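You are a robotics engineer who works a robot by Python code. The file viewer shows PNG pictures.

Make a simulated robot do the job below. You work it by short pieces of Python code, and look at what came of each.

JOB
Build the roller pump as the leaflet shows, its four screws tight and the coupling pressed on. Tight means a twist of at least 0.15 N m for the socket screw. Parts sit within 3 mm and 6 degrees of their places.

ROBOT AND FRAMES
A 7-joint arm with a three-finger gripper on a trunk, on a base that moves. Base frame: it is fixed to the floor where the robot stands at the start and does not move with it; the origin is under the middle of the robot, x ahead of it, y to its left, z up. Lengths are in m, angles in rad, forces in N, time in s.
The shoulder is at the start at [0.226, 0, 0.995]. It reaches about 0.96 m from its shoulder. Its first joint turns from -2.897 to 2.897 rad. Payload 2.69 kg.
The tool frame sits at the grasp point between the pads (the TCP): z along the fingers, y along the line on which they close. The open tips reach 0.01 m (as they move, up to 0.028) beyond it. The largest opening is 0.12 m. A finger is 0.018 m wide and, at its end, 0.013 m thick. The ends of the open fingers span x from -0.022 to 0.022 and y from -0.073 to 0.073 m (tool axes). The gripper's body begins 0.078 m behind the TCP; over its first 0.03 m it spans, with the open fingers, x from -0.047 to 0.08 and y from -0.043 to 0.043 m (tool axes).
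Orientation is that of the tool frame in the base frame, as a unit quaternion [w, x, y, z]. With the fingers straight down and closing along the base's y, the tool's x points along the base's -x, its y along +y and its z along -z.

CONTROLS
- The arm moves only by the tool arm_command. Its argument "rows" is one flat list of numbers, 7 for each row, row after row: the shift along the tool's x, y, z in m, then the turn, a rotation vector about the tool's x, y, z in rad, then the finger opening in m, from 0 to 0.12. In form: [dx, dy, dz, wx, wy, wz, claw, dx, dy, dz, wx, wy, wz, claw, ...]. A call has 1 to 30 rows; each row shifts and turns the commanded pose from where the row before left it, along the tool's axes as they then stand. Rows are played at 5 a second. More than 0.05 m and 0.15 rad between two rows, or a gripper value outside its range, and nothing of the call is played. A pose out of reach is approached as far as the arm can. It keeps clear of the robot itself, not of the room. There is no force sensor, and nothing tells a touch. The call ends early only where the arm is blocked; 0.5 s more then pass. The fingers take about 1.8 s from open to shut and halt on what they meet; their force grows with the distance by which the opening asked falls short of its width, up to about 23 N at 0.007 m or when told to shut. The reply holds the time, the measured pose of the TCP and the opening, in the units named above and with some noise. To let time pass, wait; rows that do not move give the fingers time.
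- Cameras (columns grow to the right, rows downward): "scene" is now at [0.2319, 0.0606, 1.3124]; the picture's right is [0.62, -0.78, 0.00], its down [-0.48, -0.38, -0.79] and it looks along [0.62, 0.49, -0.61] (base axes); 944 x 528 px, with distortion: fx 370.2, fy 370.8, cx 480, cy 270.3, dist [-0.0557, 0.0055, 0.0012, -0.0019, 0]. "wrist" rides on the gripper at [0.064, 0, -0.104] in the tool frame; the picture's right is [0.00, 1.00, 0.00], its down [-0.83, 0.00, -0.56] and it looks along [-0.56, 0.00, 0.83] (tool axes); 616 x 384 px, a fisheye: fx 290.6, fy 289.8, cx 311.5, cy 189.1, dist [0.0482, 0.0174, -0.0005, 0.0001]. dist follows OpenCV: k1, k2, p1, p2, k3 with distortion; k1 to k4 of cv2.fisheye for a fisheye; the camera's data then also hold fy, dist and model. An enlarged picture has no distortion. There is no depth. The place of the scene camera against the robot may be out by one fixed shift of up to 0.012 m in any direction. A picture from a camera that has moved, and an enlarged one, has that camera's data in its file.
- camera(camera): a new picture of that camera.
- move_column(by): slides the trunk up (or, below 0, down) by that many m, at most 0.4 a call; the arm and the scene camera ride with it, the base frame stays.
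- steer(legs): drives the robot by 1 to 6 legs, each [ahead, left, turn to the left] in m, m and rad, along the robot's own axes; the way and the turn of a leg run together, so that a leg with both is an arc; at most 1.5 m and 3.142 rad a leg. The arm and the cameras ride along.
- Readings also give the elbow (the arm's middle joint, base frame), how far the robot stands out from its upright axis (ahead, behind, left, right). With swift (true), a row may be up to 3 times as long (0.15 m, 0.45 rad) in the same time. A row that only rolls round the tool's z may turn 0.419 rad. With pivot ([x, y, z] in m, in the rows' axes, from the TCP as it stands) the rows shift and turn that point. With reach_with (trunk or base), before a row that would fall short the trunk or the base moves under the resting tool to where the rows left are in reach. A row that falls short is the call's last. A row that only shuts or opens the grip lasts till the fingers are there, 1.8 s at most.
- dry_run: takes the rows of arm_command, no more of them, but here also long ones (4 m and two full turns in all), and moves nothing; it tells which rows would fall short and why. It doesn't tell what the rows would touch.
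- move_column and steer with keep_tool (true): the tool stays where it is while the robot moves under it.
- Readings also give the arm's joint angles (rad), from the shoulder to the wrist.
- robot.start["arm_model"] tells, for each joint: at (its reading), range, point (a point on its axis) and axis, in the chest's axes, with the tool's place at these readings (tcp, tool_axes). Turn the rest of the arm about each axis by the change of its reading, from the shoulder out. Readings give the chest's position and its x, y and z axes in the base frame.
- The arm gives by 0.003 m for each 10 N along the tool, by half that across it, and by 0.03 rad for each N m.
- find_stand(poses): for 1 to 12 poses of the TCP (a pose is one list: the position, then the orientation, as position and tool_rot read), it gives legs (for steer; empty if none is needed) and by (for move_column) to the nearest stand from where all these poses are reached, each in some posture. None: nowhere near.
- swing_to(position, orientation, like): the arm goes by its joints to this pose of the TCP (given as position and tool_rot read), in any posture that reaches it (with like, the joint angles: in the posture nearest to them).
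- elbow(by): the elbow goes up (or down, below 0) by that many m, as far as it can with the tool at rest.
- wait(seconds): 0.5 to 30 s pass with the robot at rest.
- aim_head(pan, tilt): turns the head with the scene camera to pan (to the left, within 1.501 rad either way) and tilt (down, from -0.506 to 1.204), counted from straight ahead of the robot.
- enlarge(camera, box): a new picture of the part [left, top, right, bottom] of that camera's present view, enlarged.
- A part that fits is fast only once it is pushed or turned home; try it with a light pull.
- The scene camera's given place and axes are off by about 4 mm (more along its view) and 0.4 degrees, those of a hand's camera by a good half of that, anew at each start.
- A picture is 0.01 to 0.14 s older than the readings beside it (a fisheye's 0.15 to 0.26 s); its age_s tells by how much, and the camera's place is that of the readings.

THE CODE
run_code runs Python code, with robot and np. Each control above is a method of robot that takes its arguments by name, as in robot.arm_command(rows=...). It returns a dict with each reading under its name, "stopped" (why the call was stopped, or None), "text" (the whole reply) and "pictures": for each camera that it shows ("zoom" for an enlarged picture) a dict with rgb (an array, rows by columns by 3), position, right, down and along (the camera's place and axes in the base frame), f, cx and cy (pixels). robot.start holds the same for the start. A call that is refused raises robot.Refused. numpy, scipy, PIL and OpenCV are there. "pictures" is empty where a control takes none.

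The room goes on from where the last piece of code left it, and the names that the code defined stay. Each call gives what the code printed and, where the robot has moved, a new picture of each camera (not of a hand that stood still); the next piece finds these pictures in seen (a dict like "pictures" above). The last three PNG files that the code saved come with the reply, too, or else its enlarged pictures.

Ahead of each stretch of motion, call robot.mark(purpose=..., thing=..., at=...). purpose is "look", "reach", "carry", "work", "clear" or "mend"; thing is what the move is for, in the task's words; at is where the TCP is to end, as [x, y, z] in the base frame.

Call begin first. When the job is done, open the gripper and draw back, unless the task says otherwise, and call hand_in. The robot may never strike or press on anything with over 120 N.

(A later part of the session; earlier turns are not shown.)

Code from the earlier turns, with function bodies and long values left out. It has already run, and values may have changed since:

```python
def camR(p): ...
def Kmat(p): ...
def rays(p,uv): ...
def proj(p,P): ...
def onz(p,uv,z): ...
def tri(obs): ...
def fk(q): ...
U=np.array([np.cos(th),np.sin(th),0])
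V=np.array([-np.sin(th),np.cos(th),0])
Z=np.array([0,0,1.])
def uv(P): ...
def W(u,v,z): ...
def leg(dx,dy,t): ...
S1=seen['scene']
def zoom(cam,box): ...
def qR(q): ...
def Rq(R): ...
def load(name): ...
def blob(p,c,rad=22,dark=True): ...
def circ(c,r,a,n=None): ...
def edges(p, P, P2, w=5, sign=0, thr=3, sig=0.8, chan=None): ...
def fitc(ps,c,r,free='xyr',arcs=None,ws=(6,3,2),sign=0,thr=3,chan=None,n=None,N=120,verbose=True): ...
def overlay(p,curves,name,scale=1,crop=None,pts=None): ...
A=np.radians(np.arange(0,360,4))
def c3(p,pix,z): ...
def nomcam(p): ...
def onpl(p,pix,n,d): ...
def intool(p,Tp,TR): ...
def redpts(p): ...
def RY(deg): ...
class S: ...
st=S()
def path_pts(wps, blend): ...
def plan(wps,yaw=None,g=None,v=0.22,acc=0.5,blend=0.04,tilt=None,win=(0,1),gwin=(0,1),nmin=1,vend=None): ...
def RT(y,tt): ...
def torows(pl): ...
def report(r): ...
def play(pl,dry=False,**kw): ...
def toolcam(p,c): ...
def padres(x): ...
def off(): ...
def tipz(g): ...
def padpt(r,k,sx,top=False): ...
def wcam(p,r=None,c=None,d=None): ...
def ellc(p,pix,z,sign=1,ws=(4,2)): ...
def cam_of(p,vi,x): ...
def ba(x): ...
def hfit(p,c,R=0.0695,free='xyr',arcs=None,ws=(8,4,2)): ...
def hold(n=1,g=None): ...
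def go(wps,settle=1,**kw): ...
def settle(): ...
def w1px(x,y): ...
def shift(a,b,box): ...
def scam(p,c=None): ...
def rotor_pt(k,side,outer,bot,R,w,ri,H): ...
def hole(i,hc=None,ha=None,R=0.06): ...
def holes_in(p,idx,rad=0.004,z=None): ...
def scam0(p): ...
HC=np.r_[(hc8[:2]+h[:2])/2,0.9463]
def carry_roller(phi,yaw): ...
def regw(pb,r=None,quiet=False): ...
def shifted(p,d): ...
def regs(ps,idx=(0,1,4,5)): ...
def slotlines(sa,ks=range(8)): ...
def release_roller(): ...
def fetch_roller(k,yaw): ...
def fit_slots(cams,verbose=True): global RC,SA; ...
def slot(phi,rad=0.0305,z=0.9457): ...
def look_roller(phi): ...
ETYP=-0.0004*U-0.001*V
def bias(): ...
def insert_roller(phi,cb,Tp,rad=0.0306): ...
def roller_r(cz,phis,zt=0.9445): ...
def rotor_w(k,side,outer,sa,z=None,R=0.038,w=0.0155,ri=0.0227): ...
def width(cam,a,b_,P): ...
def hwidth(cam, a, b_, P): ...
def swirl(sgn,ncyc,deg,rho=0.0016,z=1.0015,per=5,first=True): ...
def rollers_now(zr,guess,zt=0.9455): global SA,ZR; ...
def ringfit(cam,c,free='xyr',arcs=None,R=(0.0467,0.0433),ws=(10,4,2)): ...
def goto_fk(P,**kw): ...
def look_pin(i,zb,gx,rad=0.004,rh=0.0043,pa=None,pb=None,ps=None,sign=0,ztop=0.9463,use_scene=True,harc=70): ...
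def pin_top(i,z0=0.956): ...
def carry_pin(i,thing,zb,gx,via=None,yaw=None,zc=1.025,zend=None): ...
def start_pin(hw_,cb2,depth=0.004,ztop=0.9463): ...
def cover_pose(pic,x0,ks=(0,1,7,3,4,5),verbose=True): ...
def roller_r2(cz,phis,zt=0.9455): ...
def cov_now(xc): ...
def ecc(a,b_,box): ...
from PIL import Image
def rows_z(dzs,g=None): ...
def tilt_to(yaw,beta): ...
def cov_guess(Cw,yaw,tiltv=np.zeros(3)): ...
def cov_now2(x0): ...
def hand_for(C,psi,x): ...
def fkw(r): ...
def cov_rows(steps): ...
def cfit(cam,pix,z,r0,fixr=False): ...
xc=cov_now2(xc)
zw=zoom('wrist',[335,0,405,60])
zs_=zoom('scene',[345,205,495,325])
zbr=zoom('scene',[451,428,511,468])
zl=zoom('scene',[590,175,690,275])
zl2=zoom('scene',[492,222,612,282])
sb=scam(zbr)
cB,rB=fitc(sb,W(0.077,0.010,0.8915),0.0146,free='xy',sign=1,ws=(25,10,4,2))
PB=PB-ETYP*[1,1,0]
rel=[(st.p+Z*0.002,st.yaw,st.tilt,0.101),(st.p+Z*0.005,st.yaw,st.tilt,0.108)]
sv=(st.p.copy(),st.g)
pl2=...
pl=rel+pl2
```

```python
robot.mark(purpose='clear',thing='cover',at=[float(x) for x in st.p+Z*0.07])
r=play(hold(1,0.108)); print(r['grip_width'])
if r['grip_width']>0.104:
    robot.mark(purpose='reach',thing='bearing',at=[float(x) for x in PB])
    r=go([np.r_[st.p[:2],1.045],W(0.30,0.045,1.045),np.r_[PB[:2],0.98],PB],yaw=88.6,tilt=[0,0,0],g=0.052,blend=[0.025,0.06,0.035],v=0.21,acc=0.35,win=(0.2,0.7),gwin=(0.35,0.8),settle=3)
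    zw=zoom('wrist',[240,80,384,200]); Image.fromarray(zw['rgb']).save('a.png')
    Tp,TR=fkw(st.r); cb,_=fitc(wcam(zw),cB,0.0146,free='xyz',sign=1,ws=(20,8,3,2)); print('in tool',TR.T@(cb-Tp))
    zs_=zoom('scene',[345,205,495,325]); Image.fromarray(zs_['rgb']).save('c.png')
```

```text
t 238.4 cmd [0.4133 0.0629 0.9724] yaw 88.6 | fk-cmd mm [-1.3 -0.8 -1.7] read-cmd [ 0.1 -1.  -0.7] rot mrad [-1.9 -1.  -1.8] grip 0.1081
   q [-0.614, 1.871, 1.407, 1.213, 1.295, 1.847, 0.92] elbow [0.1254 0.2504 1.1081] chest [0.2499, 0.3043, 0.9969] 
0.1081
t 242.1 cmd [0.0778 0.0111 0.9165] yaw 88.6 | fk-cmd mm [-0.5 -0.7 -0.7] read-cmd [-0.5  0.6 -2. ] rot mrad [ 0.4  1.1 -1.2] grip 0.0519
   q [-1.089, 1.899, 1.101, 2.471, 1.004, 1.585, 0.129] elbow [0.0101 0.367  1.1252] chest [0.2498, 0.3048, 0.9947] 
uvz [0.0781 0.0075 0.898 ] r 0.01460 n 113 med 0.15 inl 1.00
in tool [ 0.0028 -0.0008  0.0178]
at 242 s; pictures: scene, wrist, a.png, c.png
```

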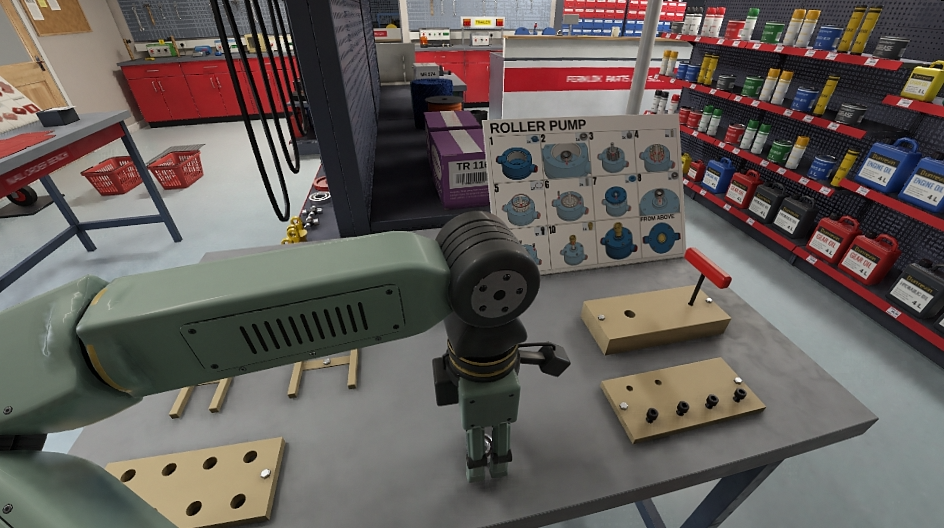

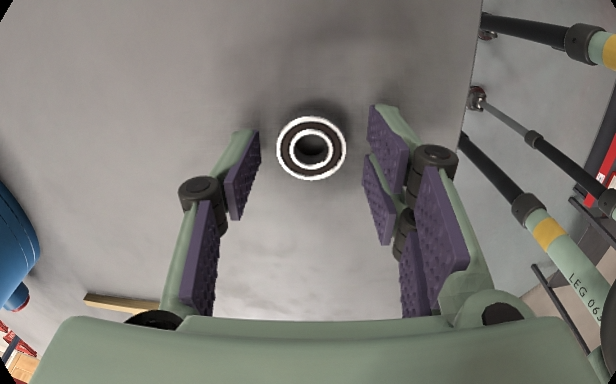

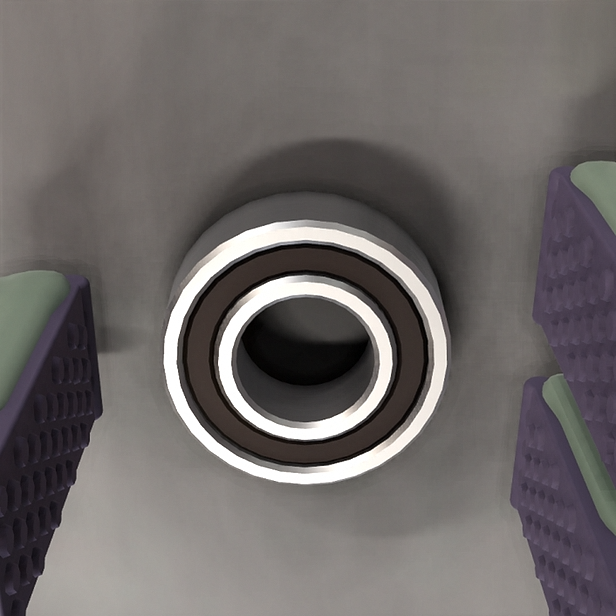

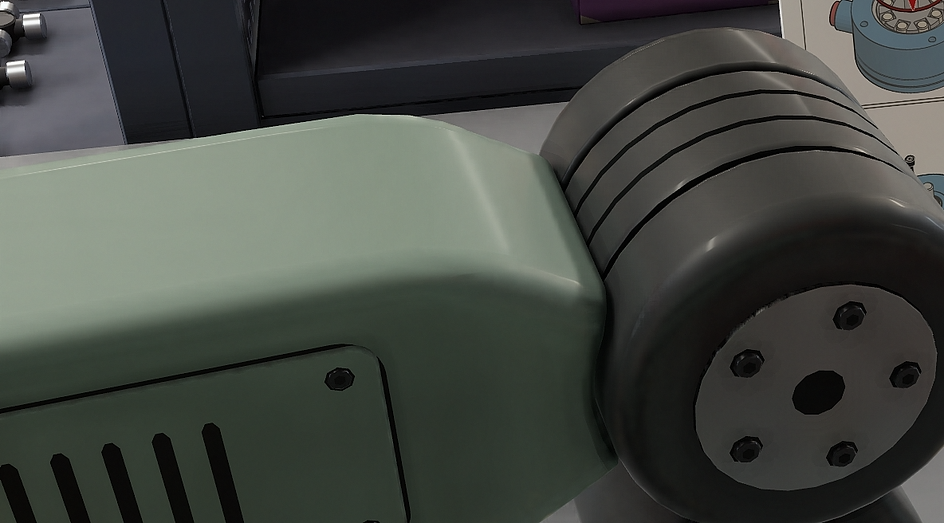

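```python
cb,rb=fitc(wcam(zw),np.r_[cB[:2],0.8915],0.0153,free='xyr',sign=1,ws=(8,3,2)); e=TR.T@(cb-Tp); print(e)
X=st.p+RY(st.yaw)@np.array([e[0],e[1],0])-Z*0.001
r=play([(X,st.yaw,st.tilt,0.042),(X,st.yaw,st.tilt,0.024),(X,st.yaw,st.tilt,0.024)])
assert 0.032<r['grip_width']<0.037
SH=W(0.3907,0.0617,1.0005)
hov=SH+Z*0.0385-ETYP*[1,1,0]
robot.mark(purpose='carry',thing='bearing',at=[float(x) for x in SH+Z*(-0.003)])
r=go([np.r_[st.p[:2],0.975],W(0.28,0.045,1.055),hov+Z*0.016,hov],blend=[0.035,0.06,0.012],v=0.21,acc=0.35,settle=4)
zw=zoom('wrist',[250,90,374,210]); Image.fromarray(zw['rgb']).save('a.png')
zs_=zoom('scene',[365,205,465,290]); Image.fromarray(zs_['rgb']).save('c.png')
pb=zoom('wrist',[150,0,480,270]); Image.fromarray(pb['rgb']).save('b.png')
```

```text
uvz [0.0781 0.0107 0.8915] r 0.01538 n 113 med 0.15 inl 1.00
[-0.0004 -0.0008  0.0243]
t 243.2 cmd [0.0787 0.0114 0.9155] yaw 88.6 | fk-cmd mm [-0.3 -1.4 -1.1] read-cmd [ 1.1 -0.2 -2.9] rot mrad [-0.8  1.8 -0.4] grip 0.0345
   q [-1.087, 1.897, 1.107, 2.47, 1.009, 1.583, 0.129] elbow [0.011  0.3667 1.1262] chest [0.2498, 0.3048, 0.9947] 
t 246.7 cmd [0.3911 0.0627 1.039 ] yaw 88.6 | fk-cmd mm [-1.9 -1.4  1.2] read-cmd [-1.3 -0.8  0.1] rot mrad [0.1 0.6 0.3] grip 0.0345
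   q [-0.641, 1.969, 1.328, 1.232, 1.255, 1.916, 0.897] elbow [0.1101 0.2514 1.1418] chest [0.2498, 0.3049, 0.9947]
at 247 s; pictures: scene, wrist, a.png, c.png, b.png
```

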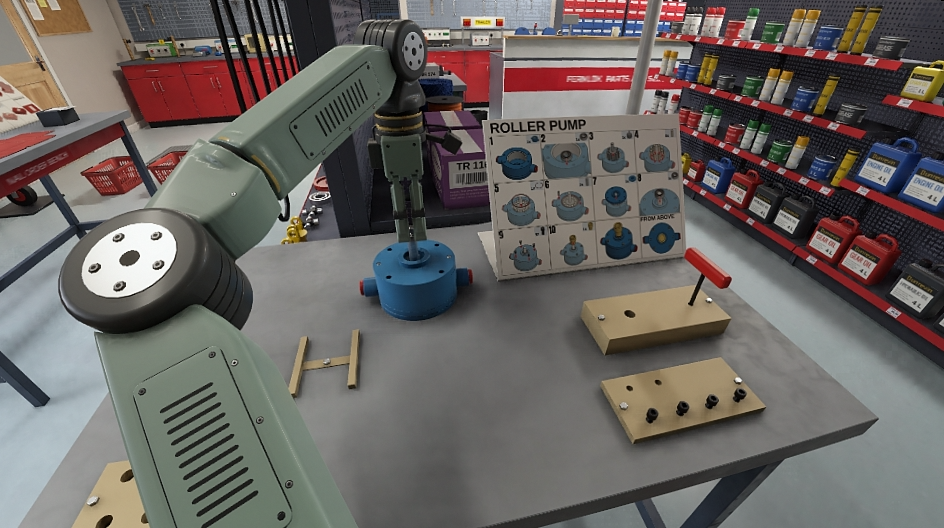

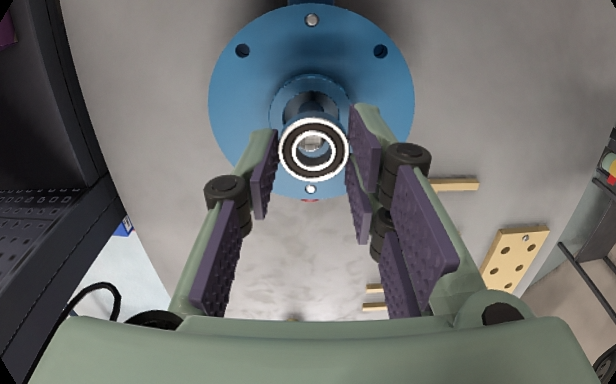

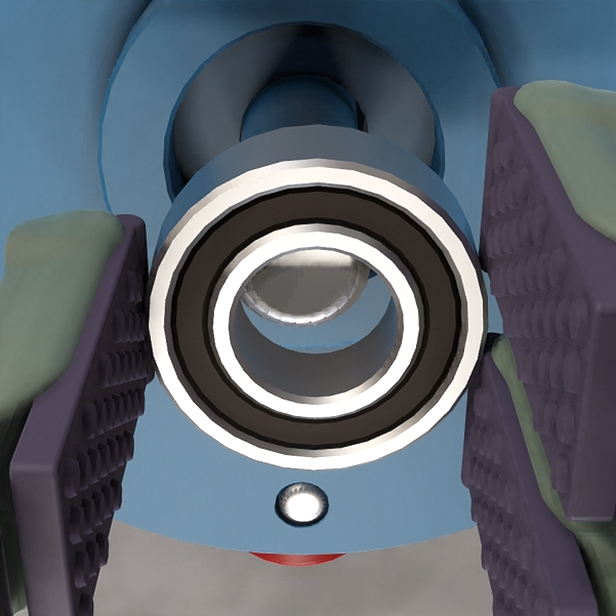

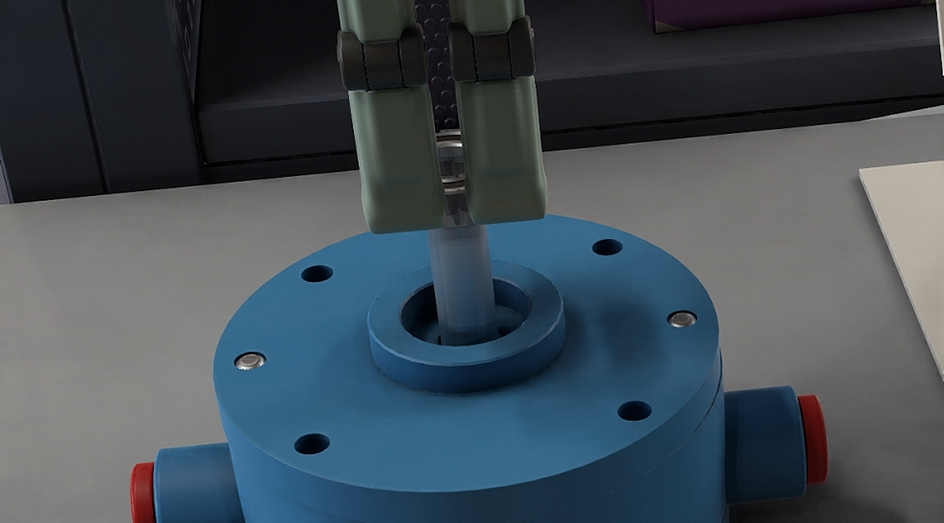

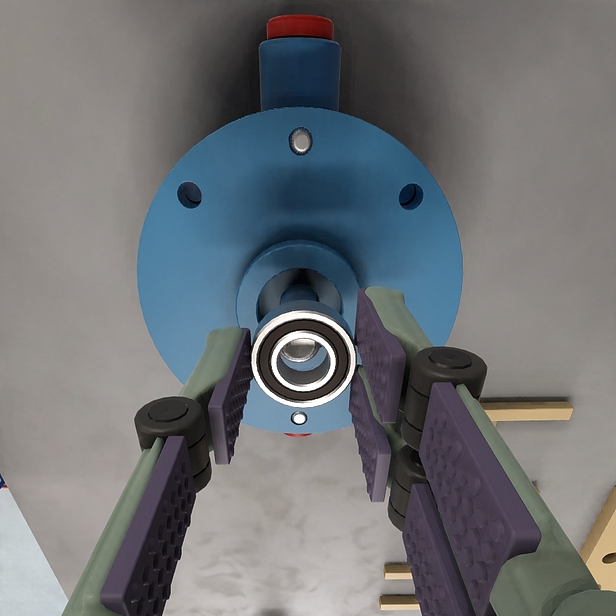

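```python
Tp,TR=fkw(st.r); cw=wcam(zw)
cb,rb=fitc(cw,Tp+TR@[0,0.0003,0.0232],0.01538,free='xyz',sign=1,ws=(10,4,2)); eb=TR.T@(cb-Tp); print('bearing top in tool',eb)
CT=0.9575; CC=np.r_[HC[:2],CT]
def regc(pb,r=None,quiet=False):
    h,_=fitc(wcam(pb,r),CC,0.07,free='xyz',ws=(10,4,2),chan=[-1,0,1],thr=4,sign=-1,verbose=not quiet); return CC-h
dw=regc(pb); print('dw',np.round(1e3*np.array([dw@U,dw@V,dw[2]]),2))
bz=cb[2]-0.011
print('bore bottom',cfit(cw,[(243,312),(262,336),(290,350),(320,353),(350,344),(377,322),(392,297)],bz,0.008)*1e3,'z',bz)
for z in (1.0,1.001): print('shaft',z,cfit(cw,[(241,290),(255,308),(280,321),(305,324),(333,317),(357,297),(369,270)],z-0.001,0.0079)*1e3)
co,_=fitc(cw,np.r_[HC[:2],CT+0.0105],0.018,free='xyr',arcs=[(200,340)],ws=(10,4,2),sign=0)
```

```text
uvz [0.389  0.062  1.0168] r 0.01538 n 120 med 0.20 inl 1.00
bearing top in tool [-0.0006  0.0003  0.0234]
uvz [0.3904 0.0621 0.9587] r 0.07000 n 95 med 0.08 inl 1.00
dw [-0.32  0.19 -1.23]
bore bottom [389.1131  61.9239   8.5993] z 1.005808429940061
shaft 1.0 [390.5068  62.6438   7.6863]
shaft 1.001 [390.493   62.2028   7.6329]
uvz [0.3906 0.0622 0.968 ] r 0.01796 n 43 med 0.40 inl 0.74
at 247 s; pictures: none, as the robot has not moved
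```

```python
def seq(steps,g=None):
    p=st.p.copy(); pl=[]
    for s_ in steps:
        p=p+(U*s_[0]+V*s_[1]+Z*s_[2])*1e-3; pl.append((p.copy(),st.yaw,st.tilt.copy(),st.g if g is None else g))
    return pl
r=play(seq([(0.9,0.1,-1),(0.1,0,-2),(0,0,-2.5),(0,0,-2.5),(0,0,-2),(0,0,0)]))
Tp,TR=fkw(st.r); print('bearing top',uv(Tp+TR@eb),'pitch',st.r['chest axes'][0][2])
zw=zoom('wrist',[250,90,374,210]); Image.fromarray(zw['rgb']).save('a.png')
cb,rb=fitc(wcam(zw),Tp+TR@eb,0.01538,free='xyz',sign=1,ws=(10,4,2)); print('in tool',TR.T@(cb-Tp))
```

```text
t 248.0 cmd [0.3921 0.0628 1.029 ] yaw 88.6 | fk-cmd mm [-0.7 -1.   0.3] read-cmd [ 0.  -0.5 -1. ] rot mrad [-1.8  3.6 -0.8] grip 0.0345
   q [-0.644, 1.953, 1.337, 1.243, 1.262, 1.902, 0.897] elbow [0.1137 0.2564 1.1372] chest [0.2497, 0.3047, 0.9947] 
bearing top [0.3911 0.0624 1.006 ] pitch 0.0002
uvz [0.3911 0.0624 1.0059] r 0.01538 n 120 med 0.18 inl 1.00
in tool [-0.0006  0.0003  0.0234]
at 248 s; pictures: scene, wrist, a.png
```

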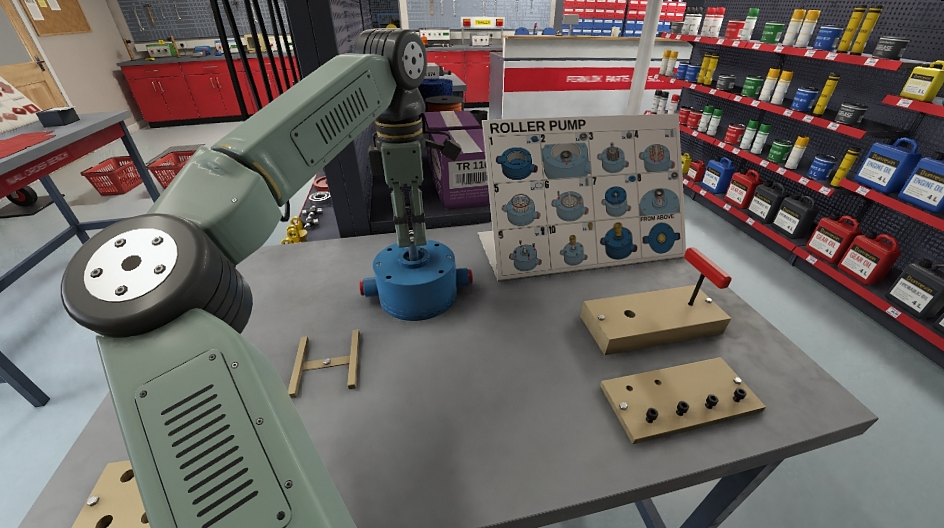

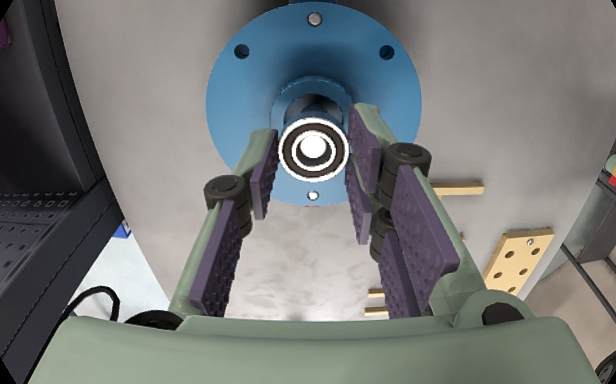

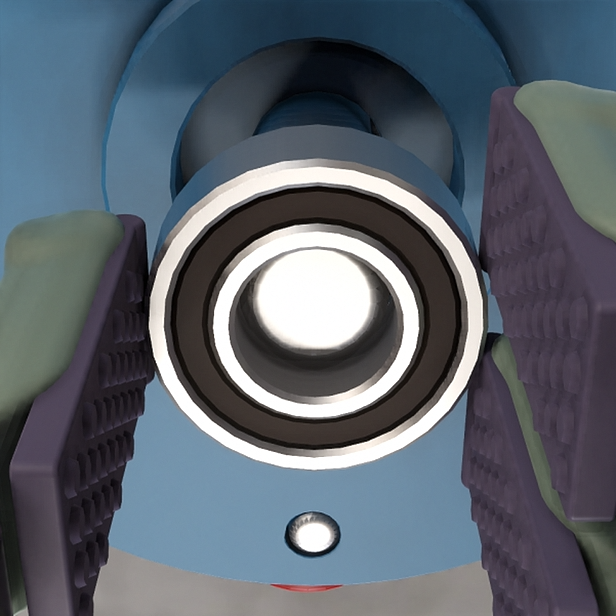

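```python
r=play(seq([(-0.2,0,-3),(-0.1,0,-6),(0,0,-7),(0,0,-5.5),(0,0,-3.5),(0,0,-2.5),(0,0,-2.2),(0,0,-1.5),(0,0,0)]))
Tp,TR=fkw(st.r); print('bearing top',uv(Tp+TR@eb),'pitch',st.r['chest axes'][0][2])
zw=zoom('wrist',[250,90,374,210]); Image.fromarray(zw['rgb']).save('a.png')
cb,rb=fitc(wcam(zw),Tp+TR@eb,0.01538,free='xyz',sign=1,ws=(10,4,2)); print('in tool',TR.T@(cb-Tp))
zs_=zoom('scene',[365,205,465,290]); Image.fromarray(zs_['rgb']).save('c.png')
```

```text
t 249.9 cmd [0.3918 0.0628 0.9978] yaw 88.6 | fk-cmd mm [-0.5 -1.6  0.7] read-cmd [ 0.1  0.6 -1.9] rot mrad [-2.   2.5  0.9] grip 0.0345
   q [-0.668, 1.911, 1.356, 1.312, 1.281, 1.855, 0.869] elbow [0.1139 0.2652 1.1205] chest [0.2495, 0.3048, 0.9948] 
bearing top [0.391  0.0618 0.9751] pitch 0.0003
uvz [0.3909 0.0618 0.9751] r 0.01538 n 96 med 0.18 inl 0.99
in tool [-0.0006  0.0003  0.0234]
at 250 s; pictures: scene, wrist, a.png, c.png
```

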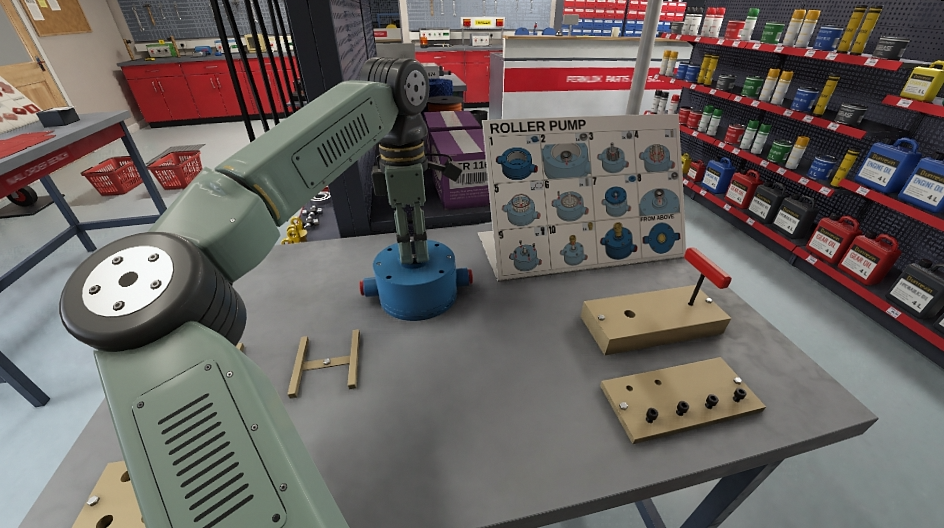

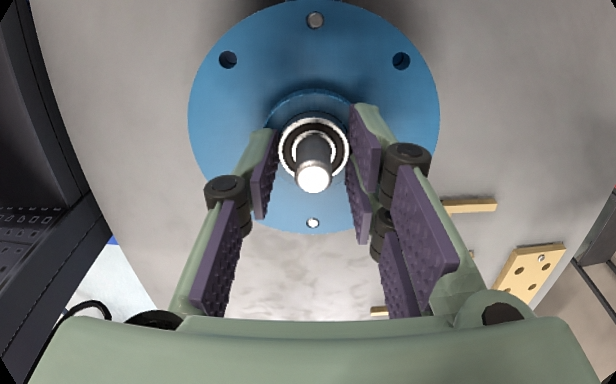

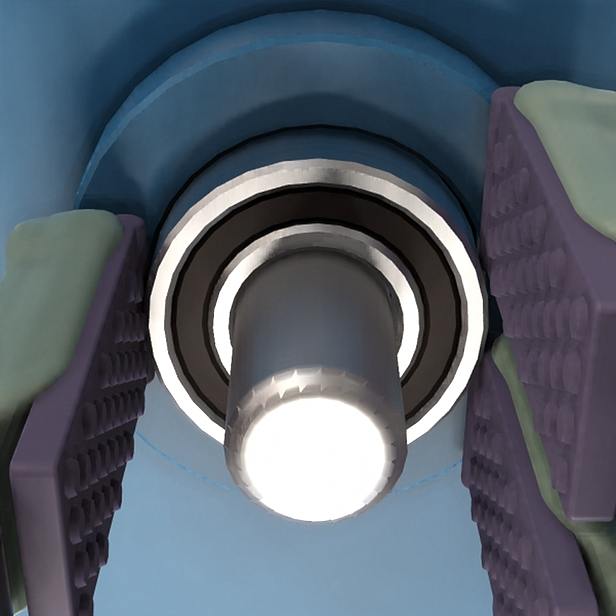

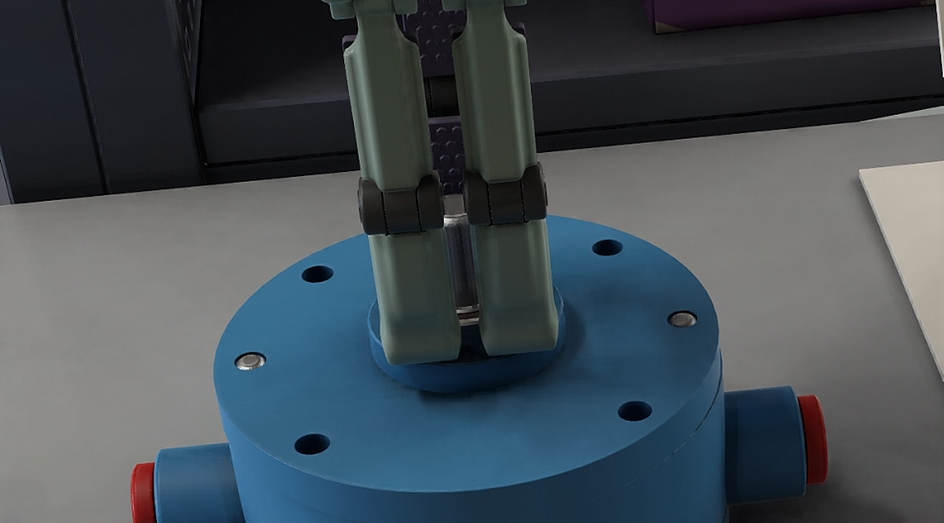

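```python
robot.mark(purpose='clear',thing='bearing',at=[float(x) for x in st.p])
r=play(hold(3,0.046))
Tp,TR=fkw(st.r)
zw=zoom('wrist',[250,90,374,210]); Image.fromarray(zw['rgb']).save('a.png')
cb,rb=fitc(wcam(zw),np.r_[Tp[:2],0.969],0.01538,free='xyz',sign=1,ws=(14,6,3,2),arcs=[(130,410)]); print('in tool',TR.T@(cb-Tp))
pb=zoom('wrist',[150,0,480,270]); dw=regc(pb); print('bearing top above cover top mm',1e3*(cb[2]+dw[2]-CT))
zsc=zoom('scene',[630,375,770,440]); Image.fromarray(zsc['rgb']).save('c.png')
```

```text
t 251.1 cmd [0.3918 0.0628 0.9978] yaw 88.6 | fk-cmd mm [ 0.6 -0.3 -0.2] read-cmd [ 0.7  1.  -0.1] rot mrad [-4.2 -4.3  1.8] grip 0.0464
   q [-0.674, 1.909, 1.354, 1.318, 1.285, 1.848, 0.869] elbow [0.1137 0.2651 1.1247] chest [0.2498, 0.3049, 0.9947] 
uvz [0.3908 0.0622 0.9688] r 0.01538 n 93 med 0.16 inl 1.00
in tool [0.0002 0.0017 0.0287]
uvz [0.3906 0.0621 0.9579] r 0.07000 n 92 med 0.11 inl 1.00
bearing top above cover top mm 10.932065789877043
at 251 s; pictures: scene, wrist, a.png, c.png
```

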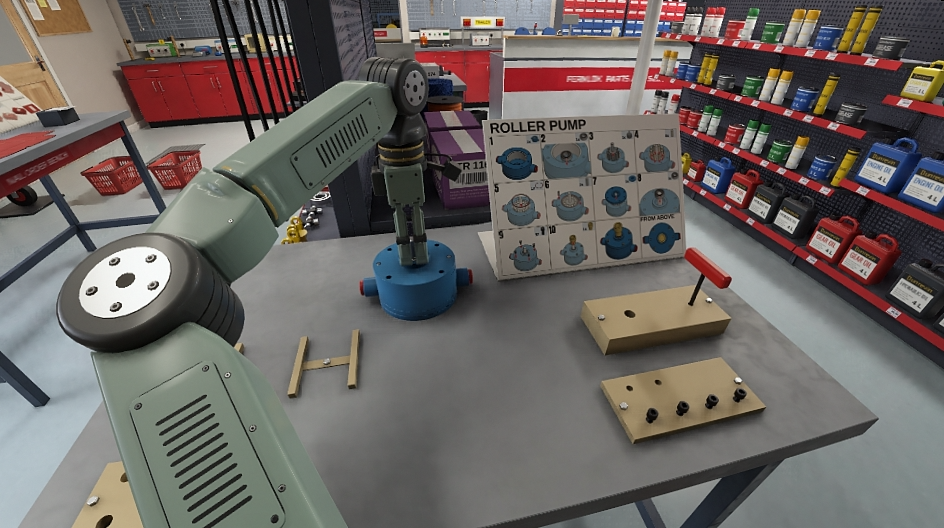

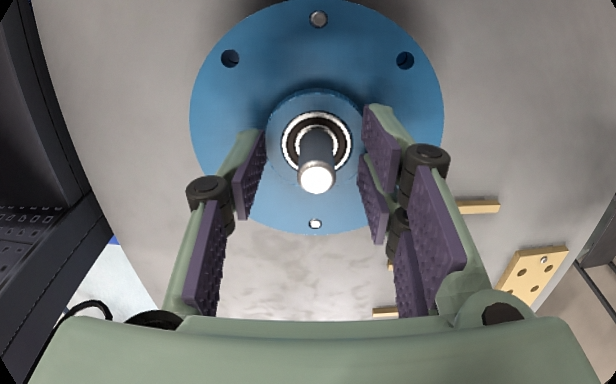

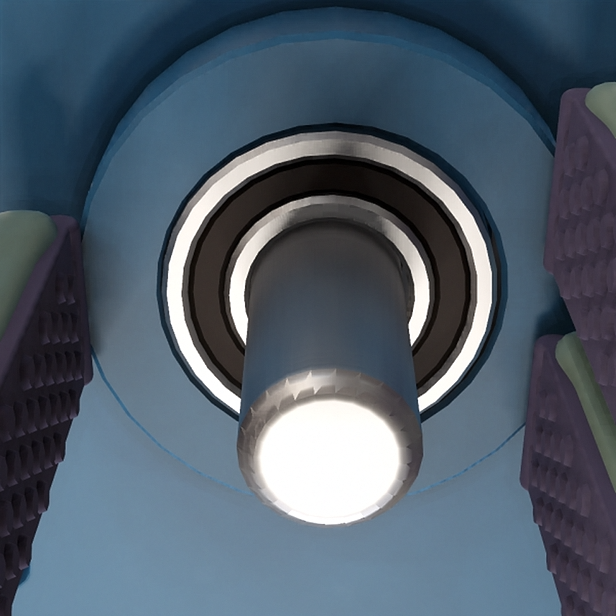

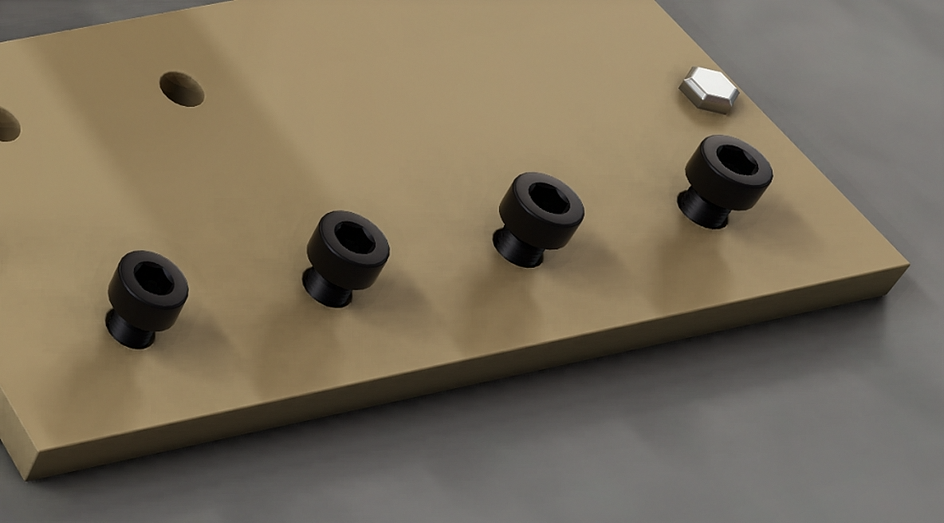

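```python
s1=scam(zsc)
SC=[]
for px in [(152,278),(353,238),(547,199),(735,161)]:
    c0=onz(s1,np.array([px],float),0.9105)[0]; SC.append(c0); print(uv(c0))
for px in [(131,328),(328,287),(518,247),(703,208)]: print(' foot',uv(onz(s1,np.array([px],float),0.8925)[0]))
sF=scam(robot.camera(camera='scene')['pictures']['scene'])
# leaflet: bottom corners on the table, top corners by the same v
bl=onz(sF,np.array([[498,280],[685,257]],float),0.881); print('leaflet foot',uv(bl))
d_=bl[1]-bl[0]; d_/=np.linalg.norm(d_)
tlf=onpl(sF,np.array([[483,120]],float),d_,bl[0]@d_)[0]; trt=onpl(sF,np.array([[680,114]],float),d_,bl[1]@d_)[0]; print('top left',uv(tlf),'top right',uv(trt))
zcam=zoom('scene',[370,110,480,200]); sc=scam(zcam); Tp,TR=fkw(st.r)
cur=[np.array([Tp+TR@[x,0,z] for z in np.linspace(-0.2,-0.07,40)]) for x in (0,0.064,0.08,0.09,0.10,0.11)]
overlay(sc,cur,'a.png',1)
```

```text
[ 0.065  -0.2051  0.9105]
[ 0.0648 -0.2496  0.9105]
[ 0.0647 -0.2941  0.9105]
[ 0.0647 -0.3386  0.9105]
 foot [ 0.0653 -0.2062  0.8925]
 foot [ 0.0653 -0.251   0.8925]
 foot [ 0.0655 -0.2957  0.8925]
 foot [ 0.0656 -0.3406  0.8925]
leaflet foot [[ 0.4041 -0.0927  0.881 ]
 [ 0.4023 -0.5105  0.881 ]]
top left [ 0.553  -0.0933  1.1433] top right [ 0.5455 -0.5111  1.1441]
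at 251 s; pictures: a.png
```

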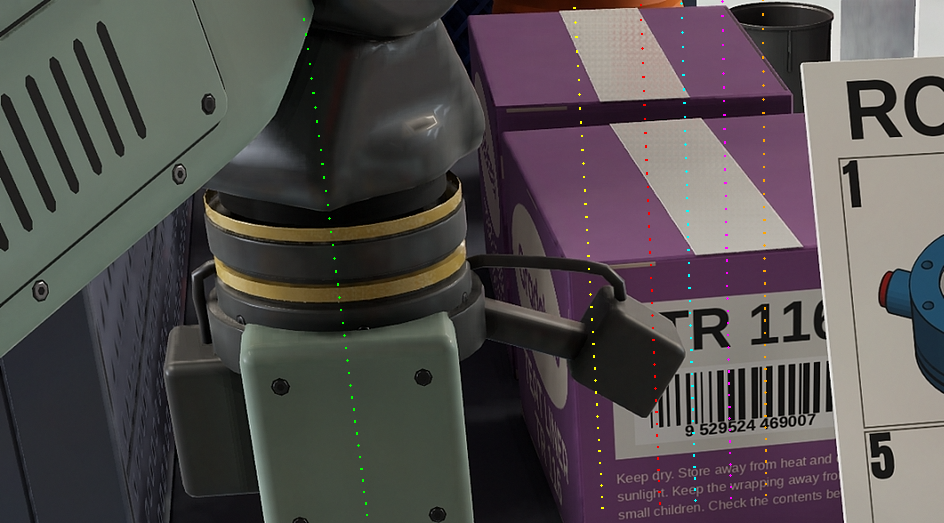

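```python
SCR=[W(0.0652,-0.2060,0.9098),W(0.0652,-0.2508,0.9098),W(0.0653,-0.2955,0.9098),W(0.0654,-0.3403,0.9098)]
def to_screw(k,yaw,zup=1.04,dry=False,win=(0.08,0.88),gwin=(0.3,0.7)):
    P_=SCR[k]+Z*0.0235-ETYP*[1,1,0]-RY(yaw)[:,1]*0.0007
    mid=st.p+(P_-st.p)*0.3; mid[2]=zup
    pl=plan([np.r_[st.p[:2],zup],mid,np.r_[P_[:2],0.99],P_],yaw=yaw,tilt=[0,0,0],g=0.026,blend=[0.02,0.06,0.035],v=0.21,acc=0.35,win=win,gwin=gwin)
    if dry: print(len(pl)); return play(pl,dry=True)
    robot.mark(purpose='reach',thing='screw',at=[float(x) for x in P_])
    return play(pl+[pl[-1]]*3)
to_screw(0,185,dry=True)
r=to_screw(0,185); print(r['joints allow a turn about the tool\'s z of'] if 'joints allow a turn about the tool\'s z of' in r else [l for l in r['text'].split('\n') if 'allow' in l])
zw=zoom('wrist',[272,105,352,185]); Image.fromarray((255*(zw['rgb']/255.)**0.6).astype(np.uint8)).save('a.png')
zs_=zoom('scene',[630,375,770,440]); Image.fromarray(zs_['rgb']).save('c.png')
```

```text
16
every row is in reach
t 255.0 cmd [ 0.0655 -0.2043  0.9333] yaw 185.0 | fk-cmd mm [-1.2 -1.1  0.1] read-cmd [ 0.3 -0.  -1.6] rot mrad [-1.6 -5.1  4.8] grip 0.0263
   q [-0.278, 1.915, 1.253, 2.131, 1.117, 1.641, -2.019] elbow [0.1627 0.1416 1.1236] chest [0.2494, 0.3062, 0.9948] 
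[5.061, -1.047]
at 255 s; pictures: scene, wrist, a.png, c.png
```

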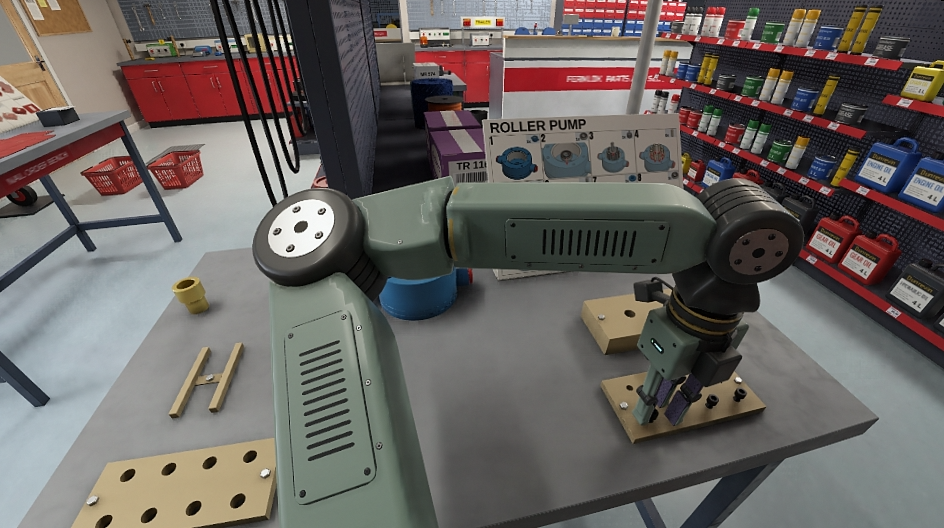

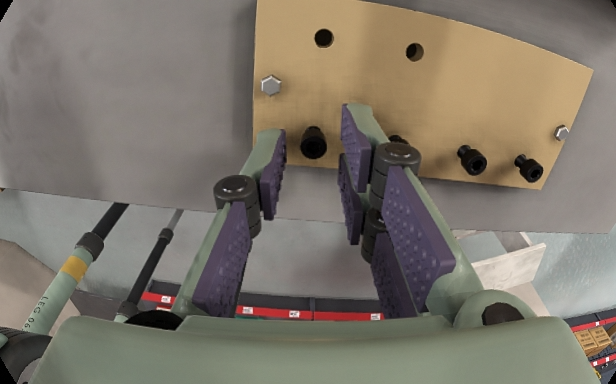

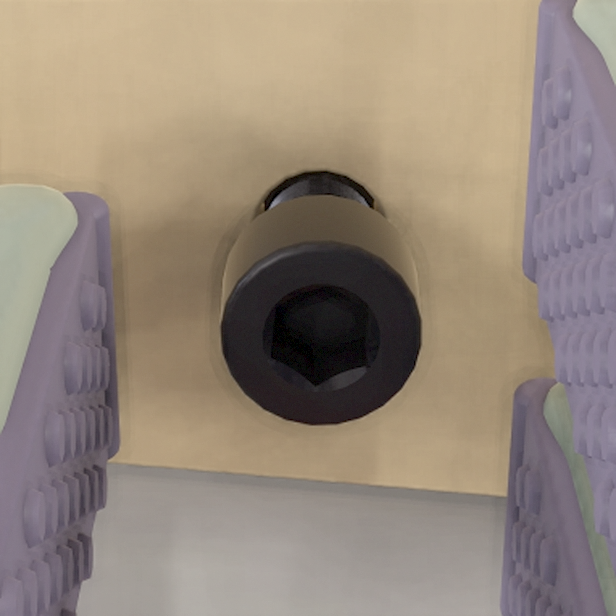

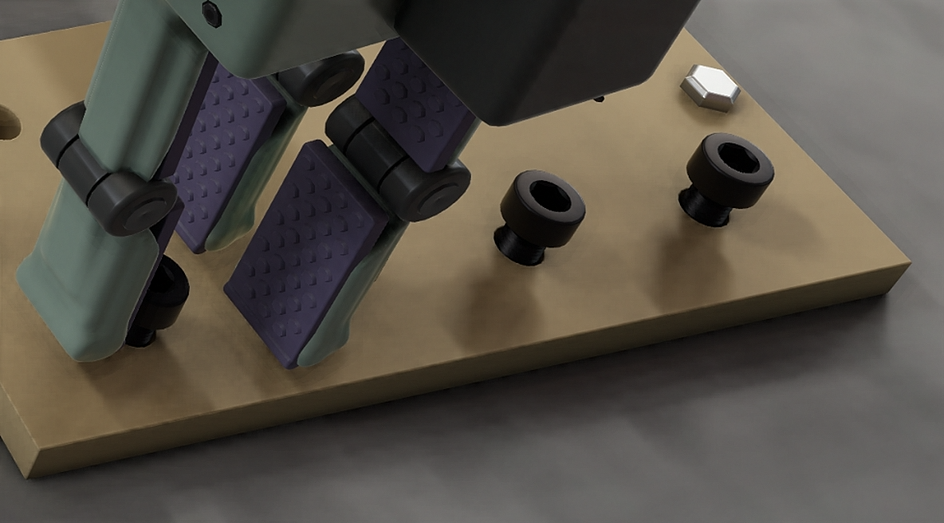

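```python
Tp,TR=fkw(st.r); cw=wcam(zw); y=st.yaw
ch,rh_=fitc(cw,SCR[0]-Z*0.0005,0.0065,free='xyr',arcs=[(y-85,y+85)],ws=(25,8,3,2),sign=1); print('head in tool',TR.T@(ch-Tp))
hb,rb_=fitc(cw,np.r_[SCR[0][:2],0.8925],0.0043,free='xy',arcs=[(180+y-50,180+y+50)],ws=(20,8,3,2),sign=1); print('board hole in tool',TR.T@(hb-Tp))
overlay(cw,[circ(ch,rh_,A),circ(ch-Z*0.007,rh_,A),circ(hb,0.0043,A)],'a.png',1.3)
```

```text
uvz [ 0.0659 -0.2056  0.9093] r 0.00646 n 56 med 0.19 inl 1.00
head in tool [0.0014 0.0003 0.0241]
uvz [ 0.0663 -0.2055  0.8925] r 0.00430 n 33 med 0.28 inl 0.88
board hole in tool [0.0017 0.0002 0.0409]
at 255 s; pictures: a.png
```

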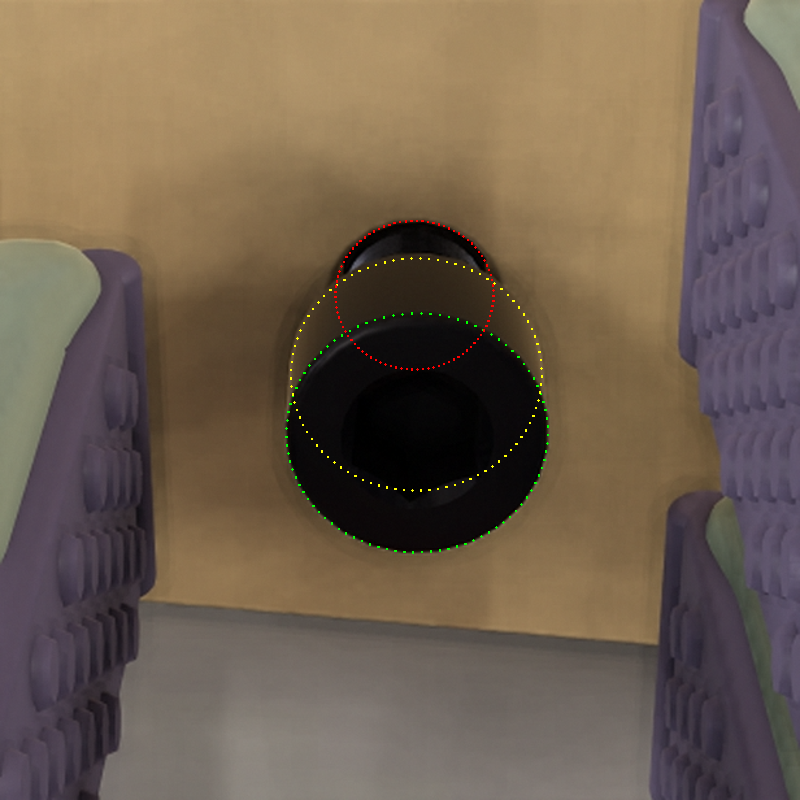

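```python
def grip_screw(e,zt=0.0208):
    X=st.p+RY(st.yaw)@np.array([e[0],e[1]-0.0007,e[2]-zt])
    return play([(X,st.yaw,st.tilt,0.020),(X,st.yaw,st.tilt,0.014),(X,st.yaw,st.tilt,0.003),(X,st.yaw,st.tilt,0.003)])
def carry_screw(i,yaw=288,zb=0.0503,dry=False,win=(0.15,0.88)):
    hov=np.r_[hole(i)[:2],CT+zb+0.002]-RY(yaw)[:,1]*0.0007-ETYP*[1,1,0]+U*0.0006
    zc=1.062 if i in(3,5) else 1.04
    mid=st.p+(hov-st.p)*0.55; mid[2]=zc
    pl=plan([st.p+Z*0.06,mid,np.r_[hov[:2],zc],hov],yaw=yaw,blend=[0.035,0.06,0.02],v=0.21,acc=0.35,win=win)
    if dry: print(len(pl)); return play(pl,dry=True)
    robot.mark(purpose='carry',thing='screw',at=[float(x) for x in hov-Z*0.013])
    return play(pl+[pl[-1]]*4)
r=grip_screw(TR.T@(ch-Tp))
assert 0.009<r['grip_width']<0.0145
r=carry_screw(0); print([l for l in r['text'].split('\n') if 'allow' in l])
zw=zoom('wrist',[267,85,357,185]); Image.fromarray((255*(zw['rgb']/255.)**0.7).astype(np.uint8)).save('a.png')
zs_=zoom('scene',[385,235,485,305]); Image.fromarray(zs_['rgb']).save('c.png')
pb=zoom('wrist',[100,0,540,330]); Image.fromarray(pb['rgb']).save('b.png')
```

```text
t 256.3 cmd [ 0.0669 -0.2038  0.93  ] yaw 185.0 | fk-cmd mm [-1.4 -1.1 -1. ] read-cmd [ 1.6 -1.2 -1.2] rot mrad [-1.6 -2.3  2.7] grip 0.0118
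   q [-0.281, 1.909, 1.262, 2.135, 1.124, 1.635, -2.014] elbow [0.1603 0.1434 1.1251] chest [0.2494, 0.3062, 0.9948] 
t 260.6 cmd [0.347  0.0218 1.0098] yaw 288.0 | fk-cmd mm [-1.4 -2.7  0.1] read-cmd [-0.9 -0.4 -1.6] rot mrad [ 6.9 -0.7  2.2] grip 0.0118
   q [-0.712, 2.065, 1.435, 1.482, 1.089, 1.737, -2.733] elbow [0.0864 0.2638 1.1701] chest [0.2505, 0.3056, 0.9953] 
["joints allow a turn about the tool's z of: [5.76, -0.175]"]
at 261 s; pictures: scene, wrist, a.png, c.png, b.png
```

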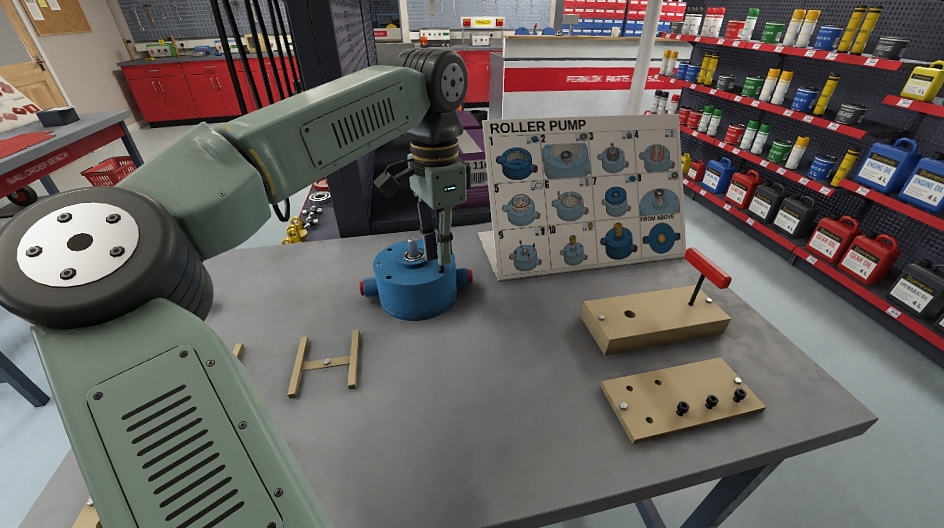

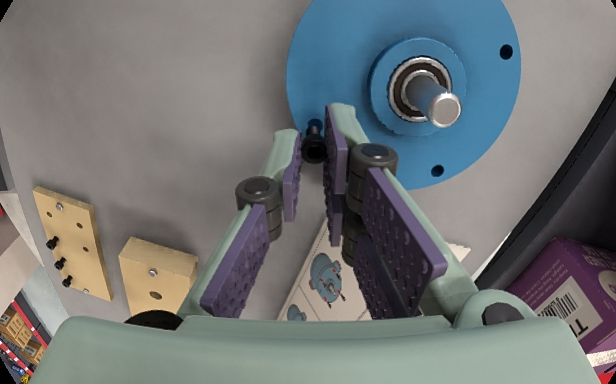

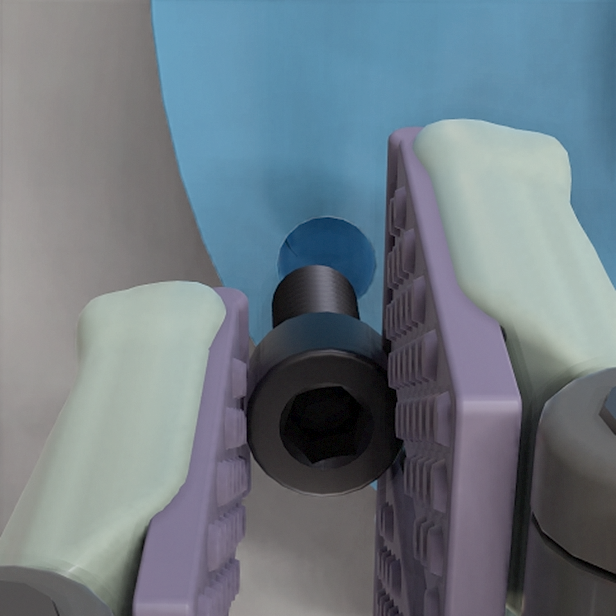

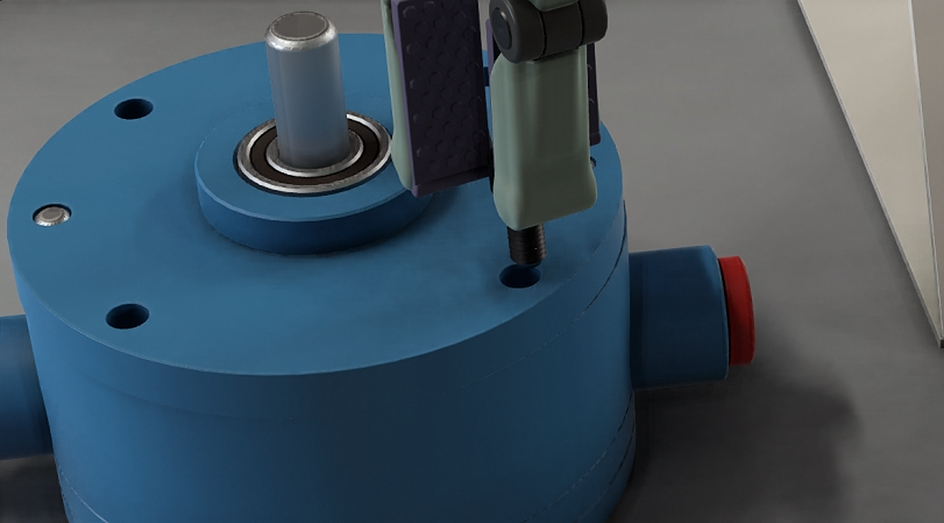

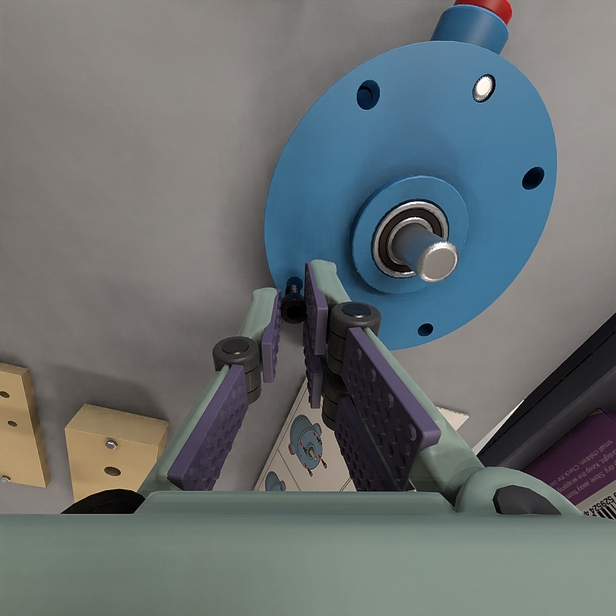

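```python
def look_screw(i,zb=0.046,pa=None,ps=None,pb=None,show=True):
    y=st.yaw; h_=np.r_[hole(i)[:2],CT]
    pa=pa or zoom('wrist',[267,85,357,185]); pb=pb or zoom('wrist',[100,0,540,330])
    if ps is None:
        c=proj(scam(S1),h_)[0]; ps=zoom('scene',[c[0]-50,c[1]-40,c[0]+50,c[1]+20])
    dw=regc(pb,quiet=True); cw=shifted(wcam(pa),dw); Tp,TR=fkw(st.r); Tp=Tp+dw
    hw_,_=fitc(cw,h_,0.0045,free='xy',arcs=[(180+y-95,180+y+95)],ws=(14,5,2),sign=1,N=160,verbose=False)
    print('dw',np.round(1e3*np.array([dw@U,dw@V,dw[2]]),2),'hole seen - nominal mm',np.round(1e3*(uv(hw_)-uv(h_)),2))
    cb,_=fitc(cw,Tp+TR@[0,0.0004,zb],0.0039,free='xy',arcs=[(180+y-75,180+y+75)],ws=(20,6,2),sign=1,thr=1,N=160,chan=[-1,0,1],verbose=False)
    print('wrist only: tip in tool',TR.T@(cb-Tp),'hole-tip mm',np.round(1e3*(uv(hw_)-uv(cb)),2))
    cs_=scam(ps); hs_,_=fitc(cs_,h_,0.0045,free='xy',ws=(14,5,2),sign=1,N=60,arcs=[(70,290)],verbose=False); cs_=shifted(cs_,hw_-hs_)
    cb2,_=fitc([cw,cs_],cb,0.0039,free='xyz',arcs=[[(180+y-75,180+y+75)],[(100,260)]],ws=(8,4,2),sign=1,thr=1,N=160,chan=[-1,0,1],verbose=False)
    print('both: tip in tool',TR.T@(cb2-Tp),'hole-tip mm',np.round(1e3*(uv(hw_)-uv(cb2)),2))
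    ch,_=fitc(cw,Tp+TR@[0,0.0006,0.0205],0.0065,free='xy',arcs=[(y-40,y+40),(y+60,y+100)],ws=(14,5,2),sign=1,verbose=False); print('head in tool',TR.T@(ch-Tp))
    if show:
        c=proj(cw,hw_)[0].astype(int); overlay(cw,[circ(hw_,0.0045,A[::2]),circ(cb2,0.0039,A[::2]),circ(ch,0.0065,A[::2])],'a.png',2,(c[0]-130,c[1]-80,c[0]+130,c[1]+270))
        c=proj(cs_,hw_)[0].astype(int); overlay(cs_,[circ(hw_,0.0045,A[::3]),circ(cb2,0.0039,A[::3])],'b.png',4,(c[0]-80,c[1]-110,c[0]+80,c[1]+35))
    return hw_,cb2,Tp,dw
hw_,tip,Tp,dw=look_screw(0,pa=zw,ps=zs_,pb=pb)
```

```text
dw [ 0.52 -0.66 -0.15] hole seen - nominal mm [-0.03 -0.14  0.  ]
wrist only: tip in tool [0.0002 0.     0.046 ] hole-tip mm [ 0.51  1.93 -6.3 ]
both: tip in tool [0.     0.     0.0463] hole-tip mm [ 0.47  2.04 -5.99]
head in tool [0.0008 0.0009 0.0205]
at 261 s; pictures: a.png, b.png
```

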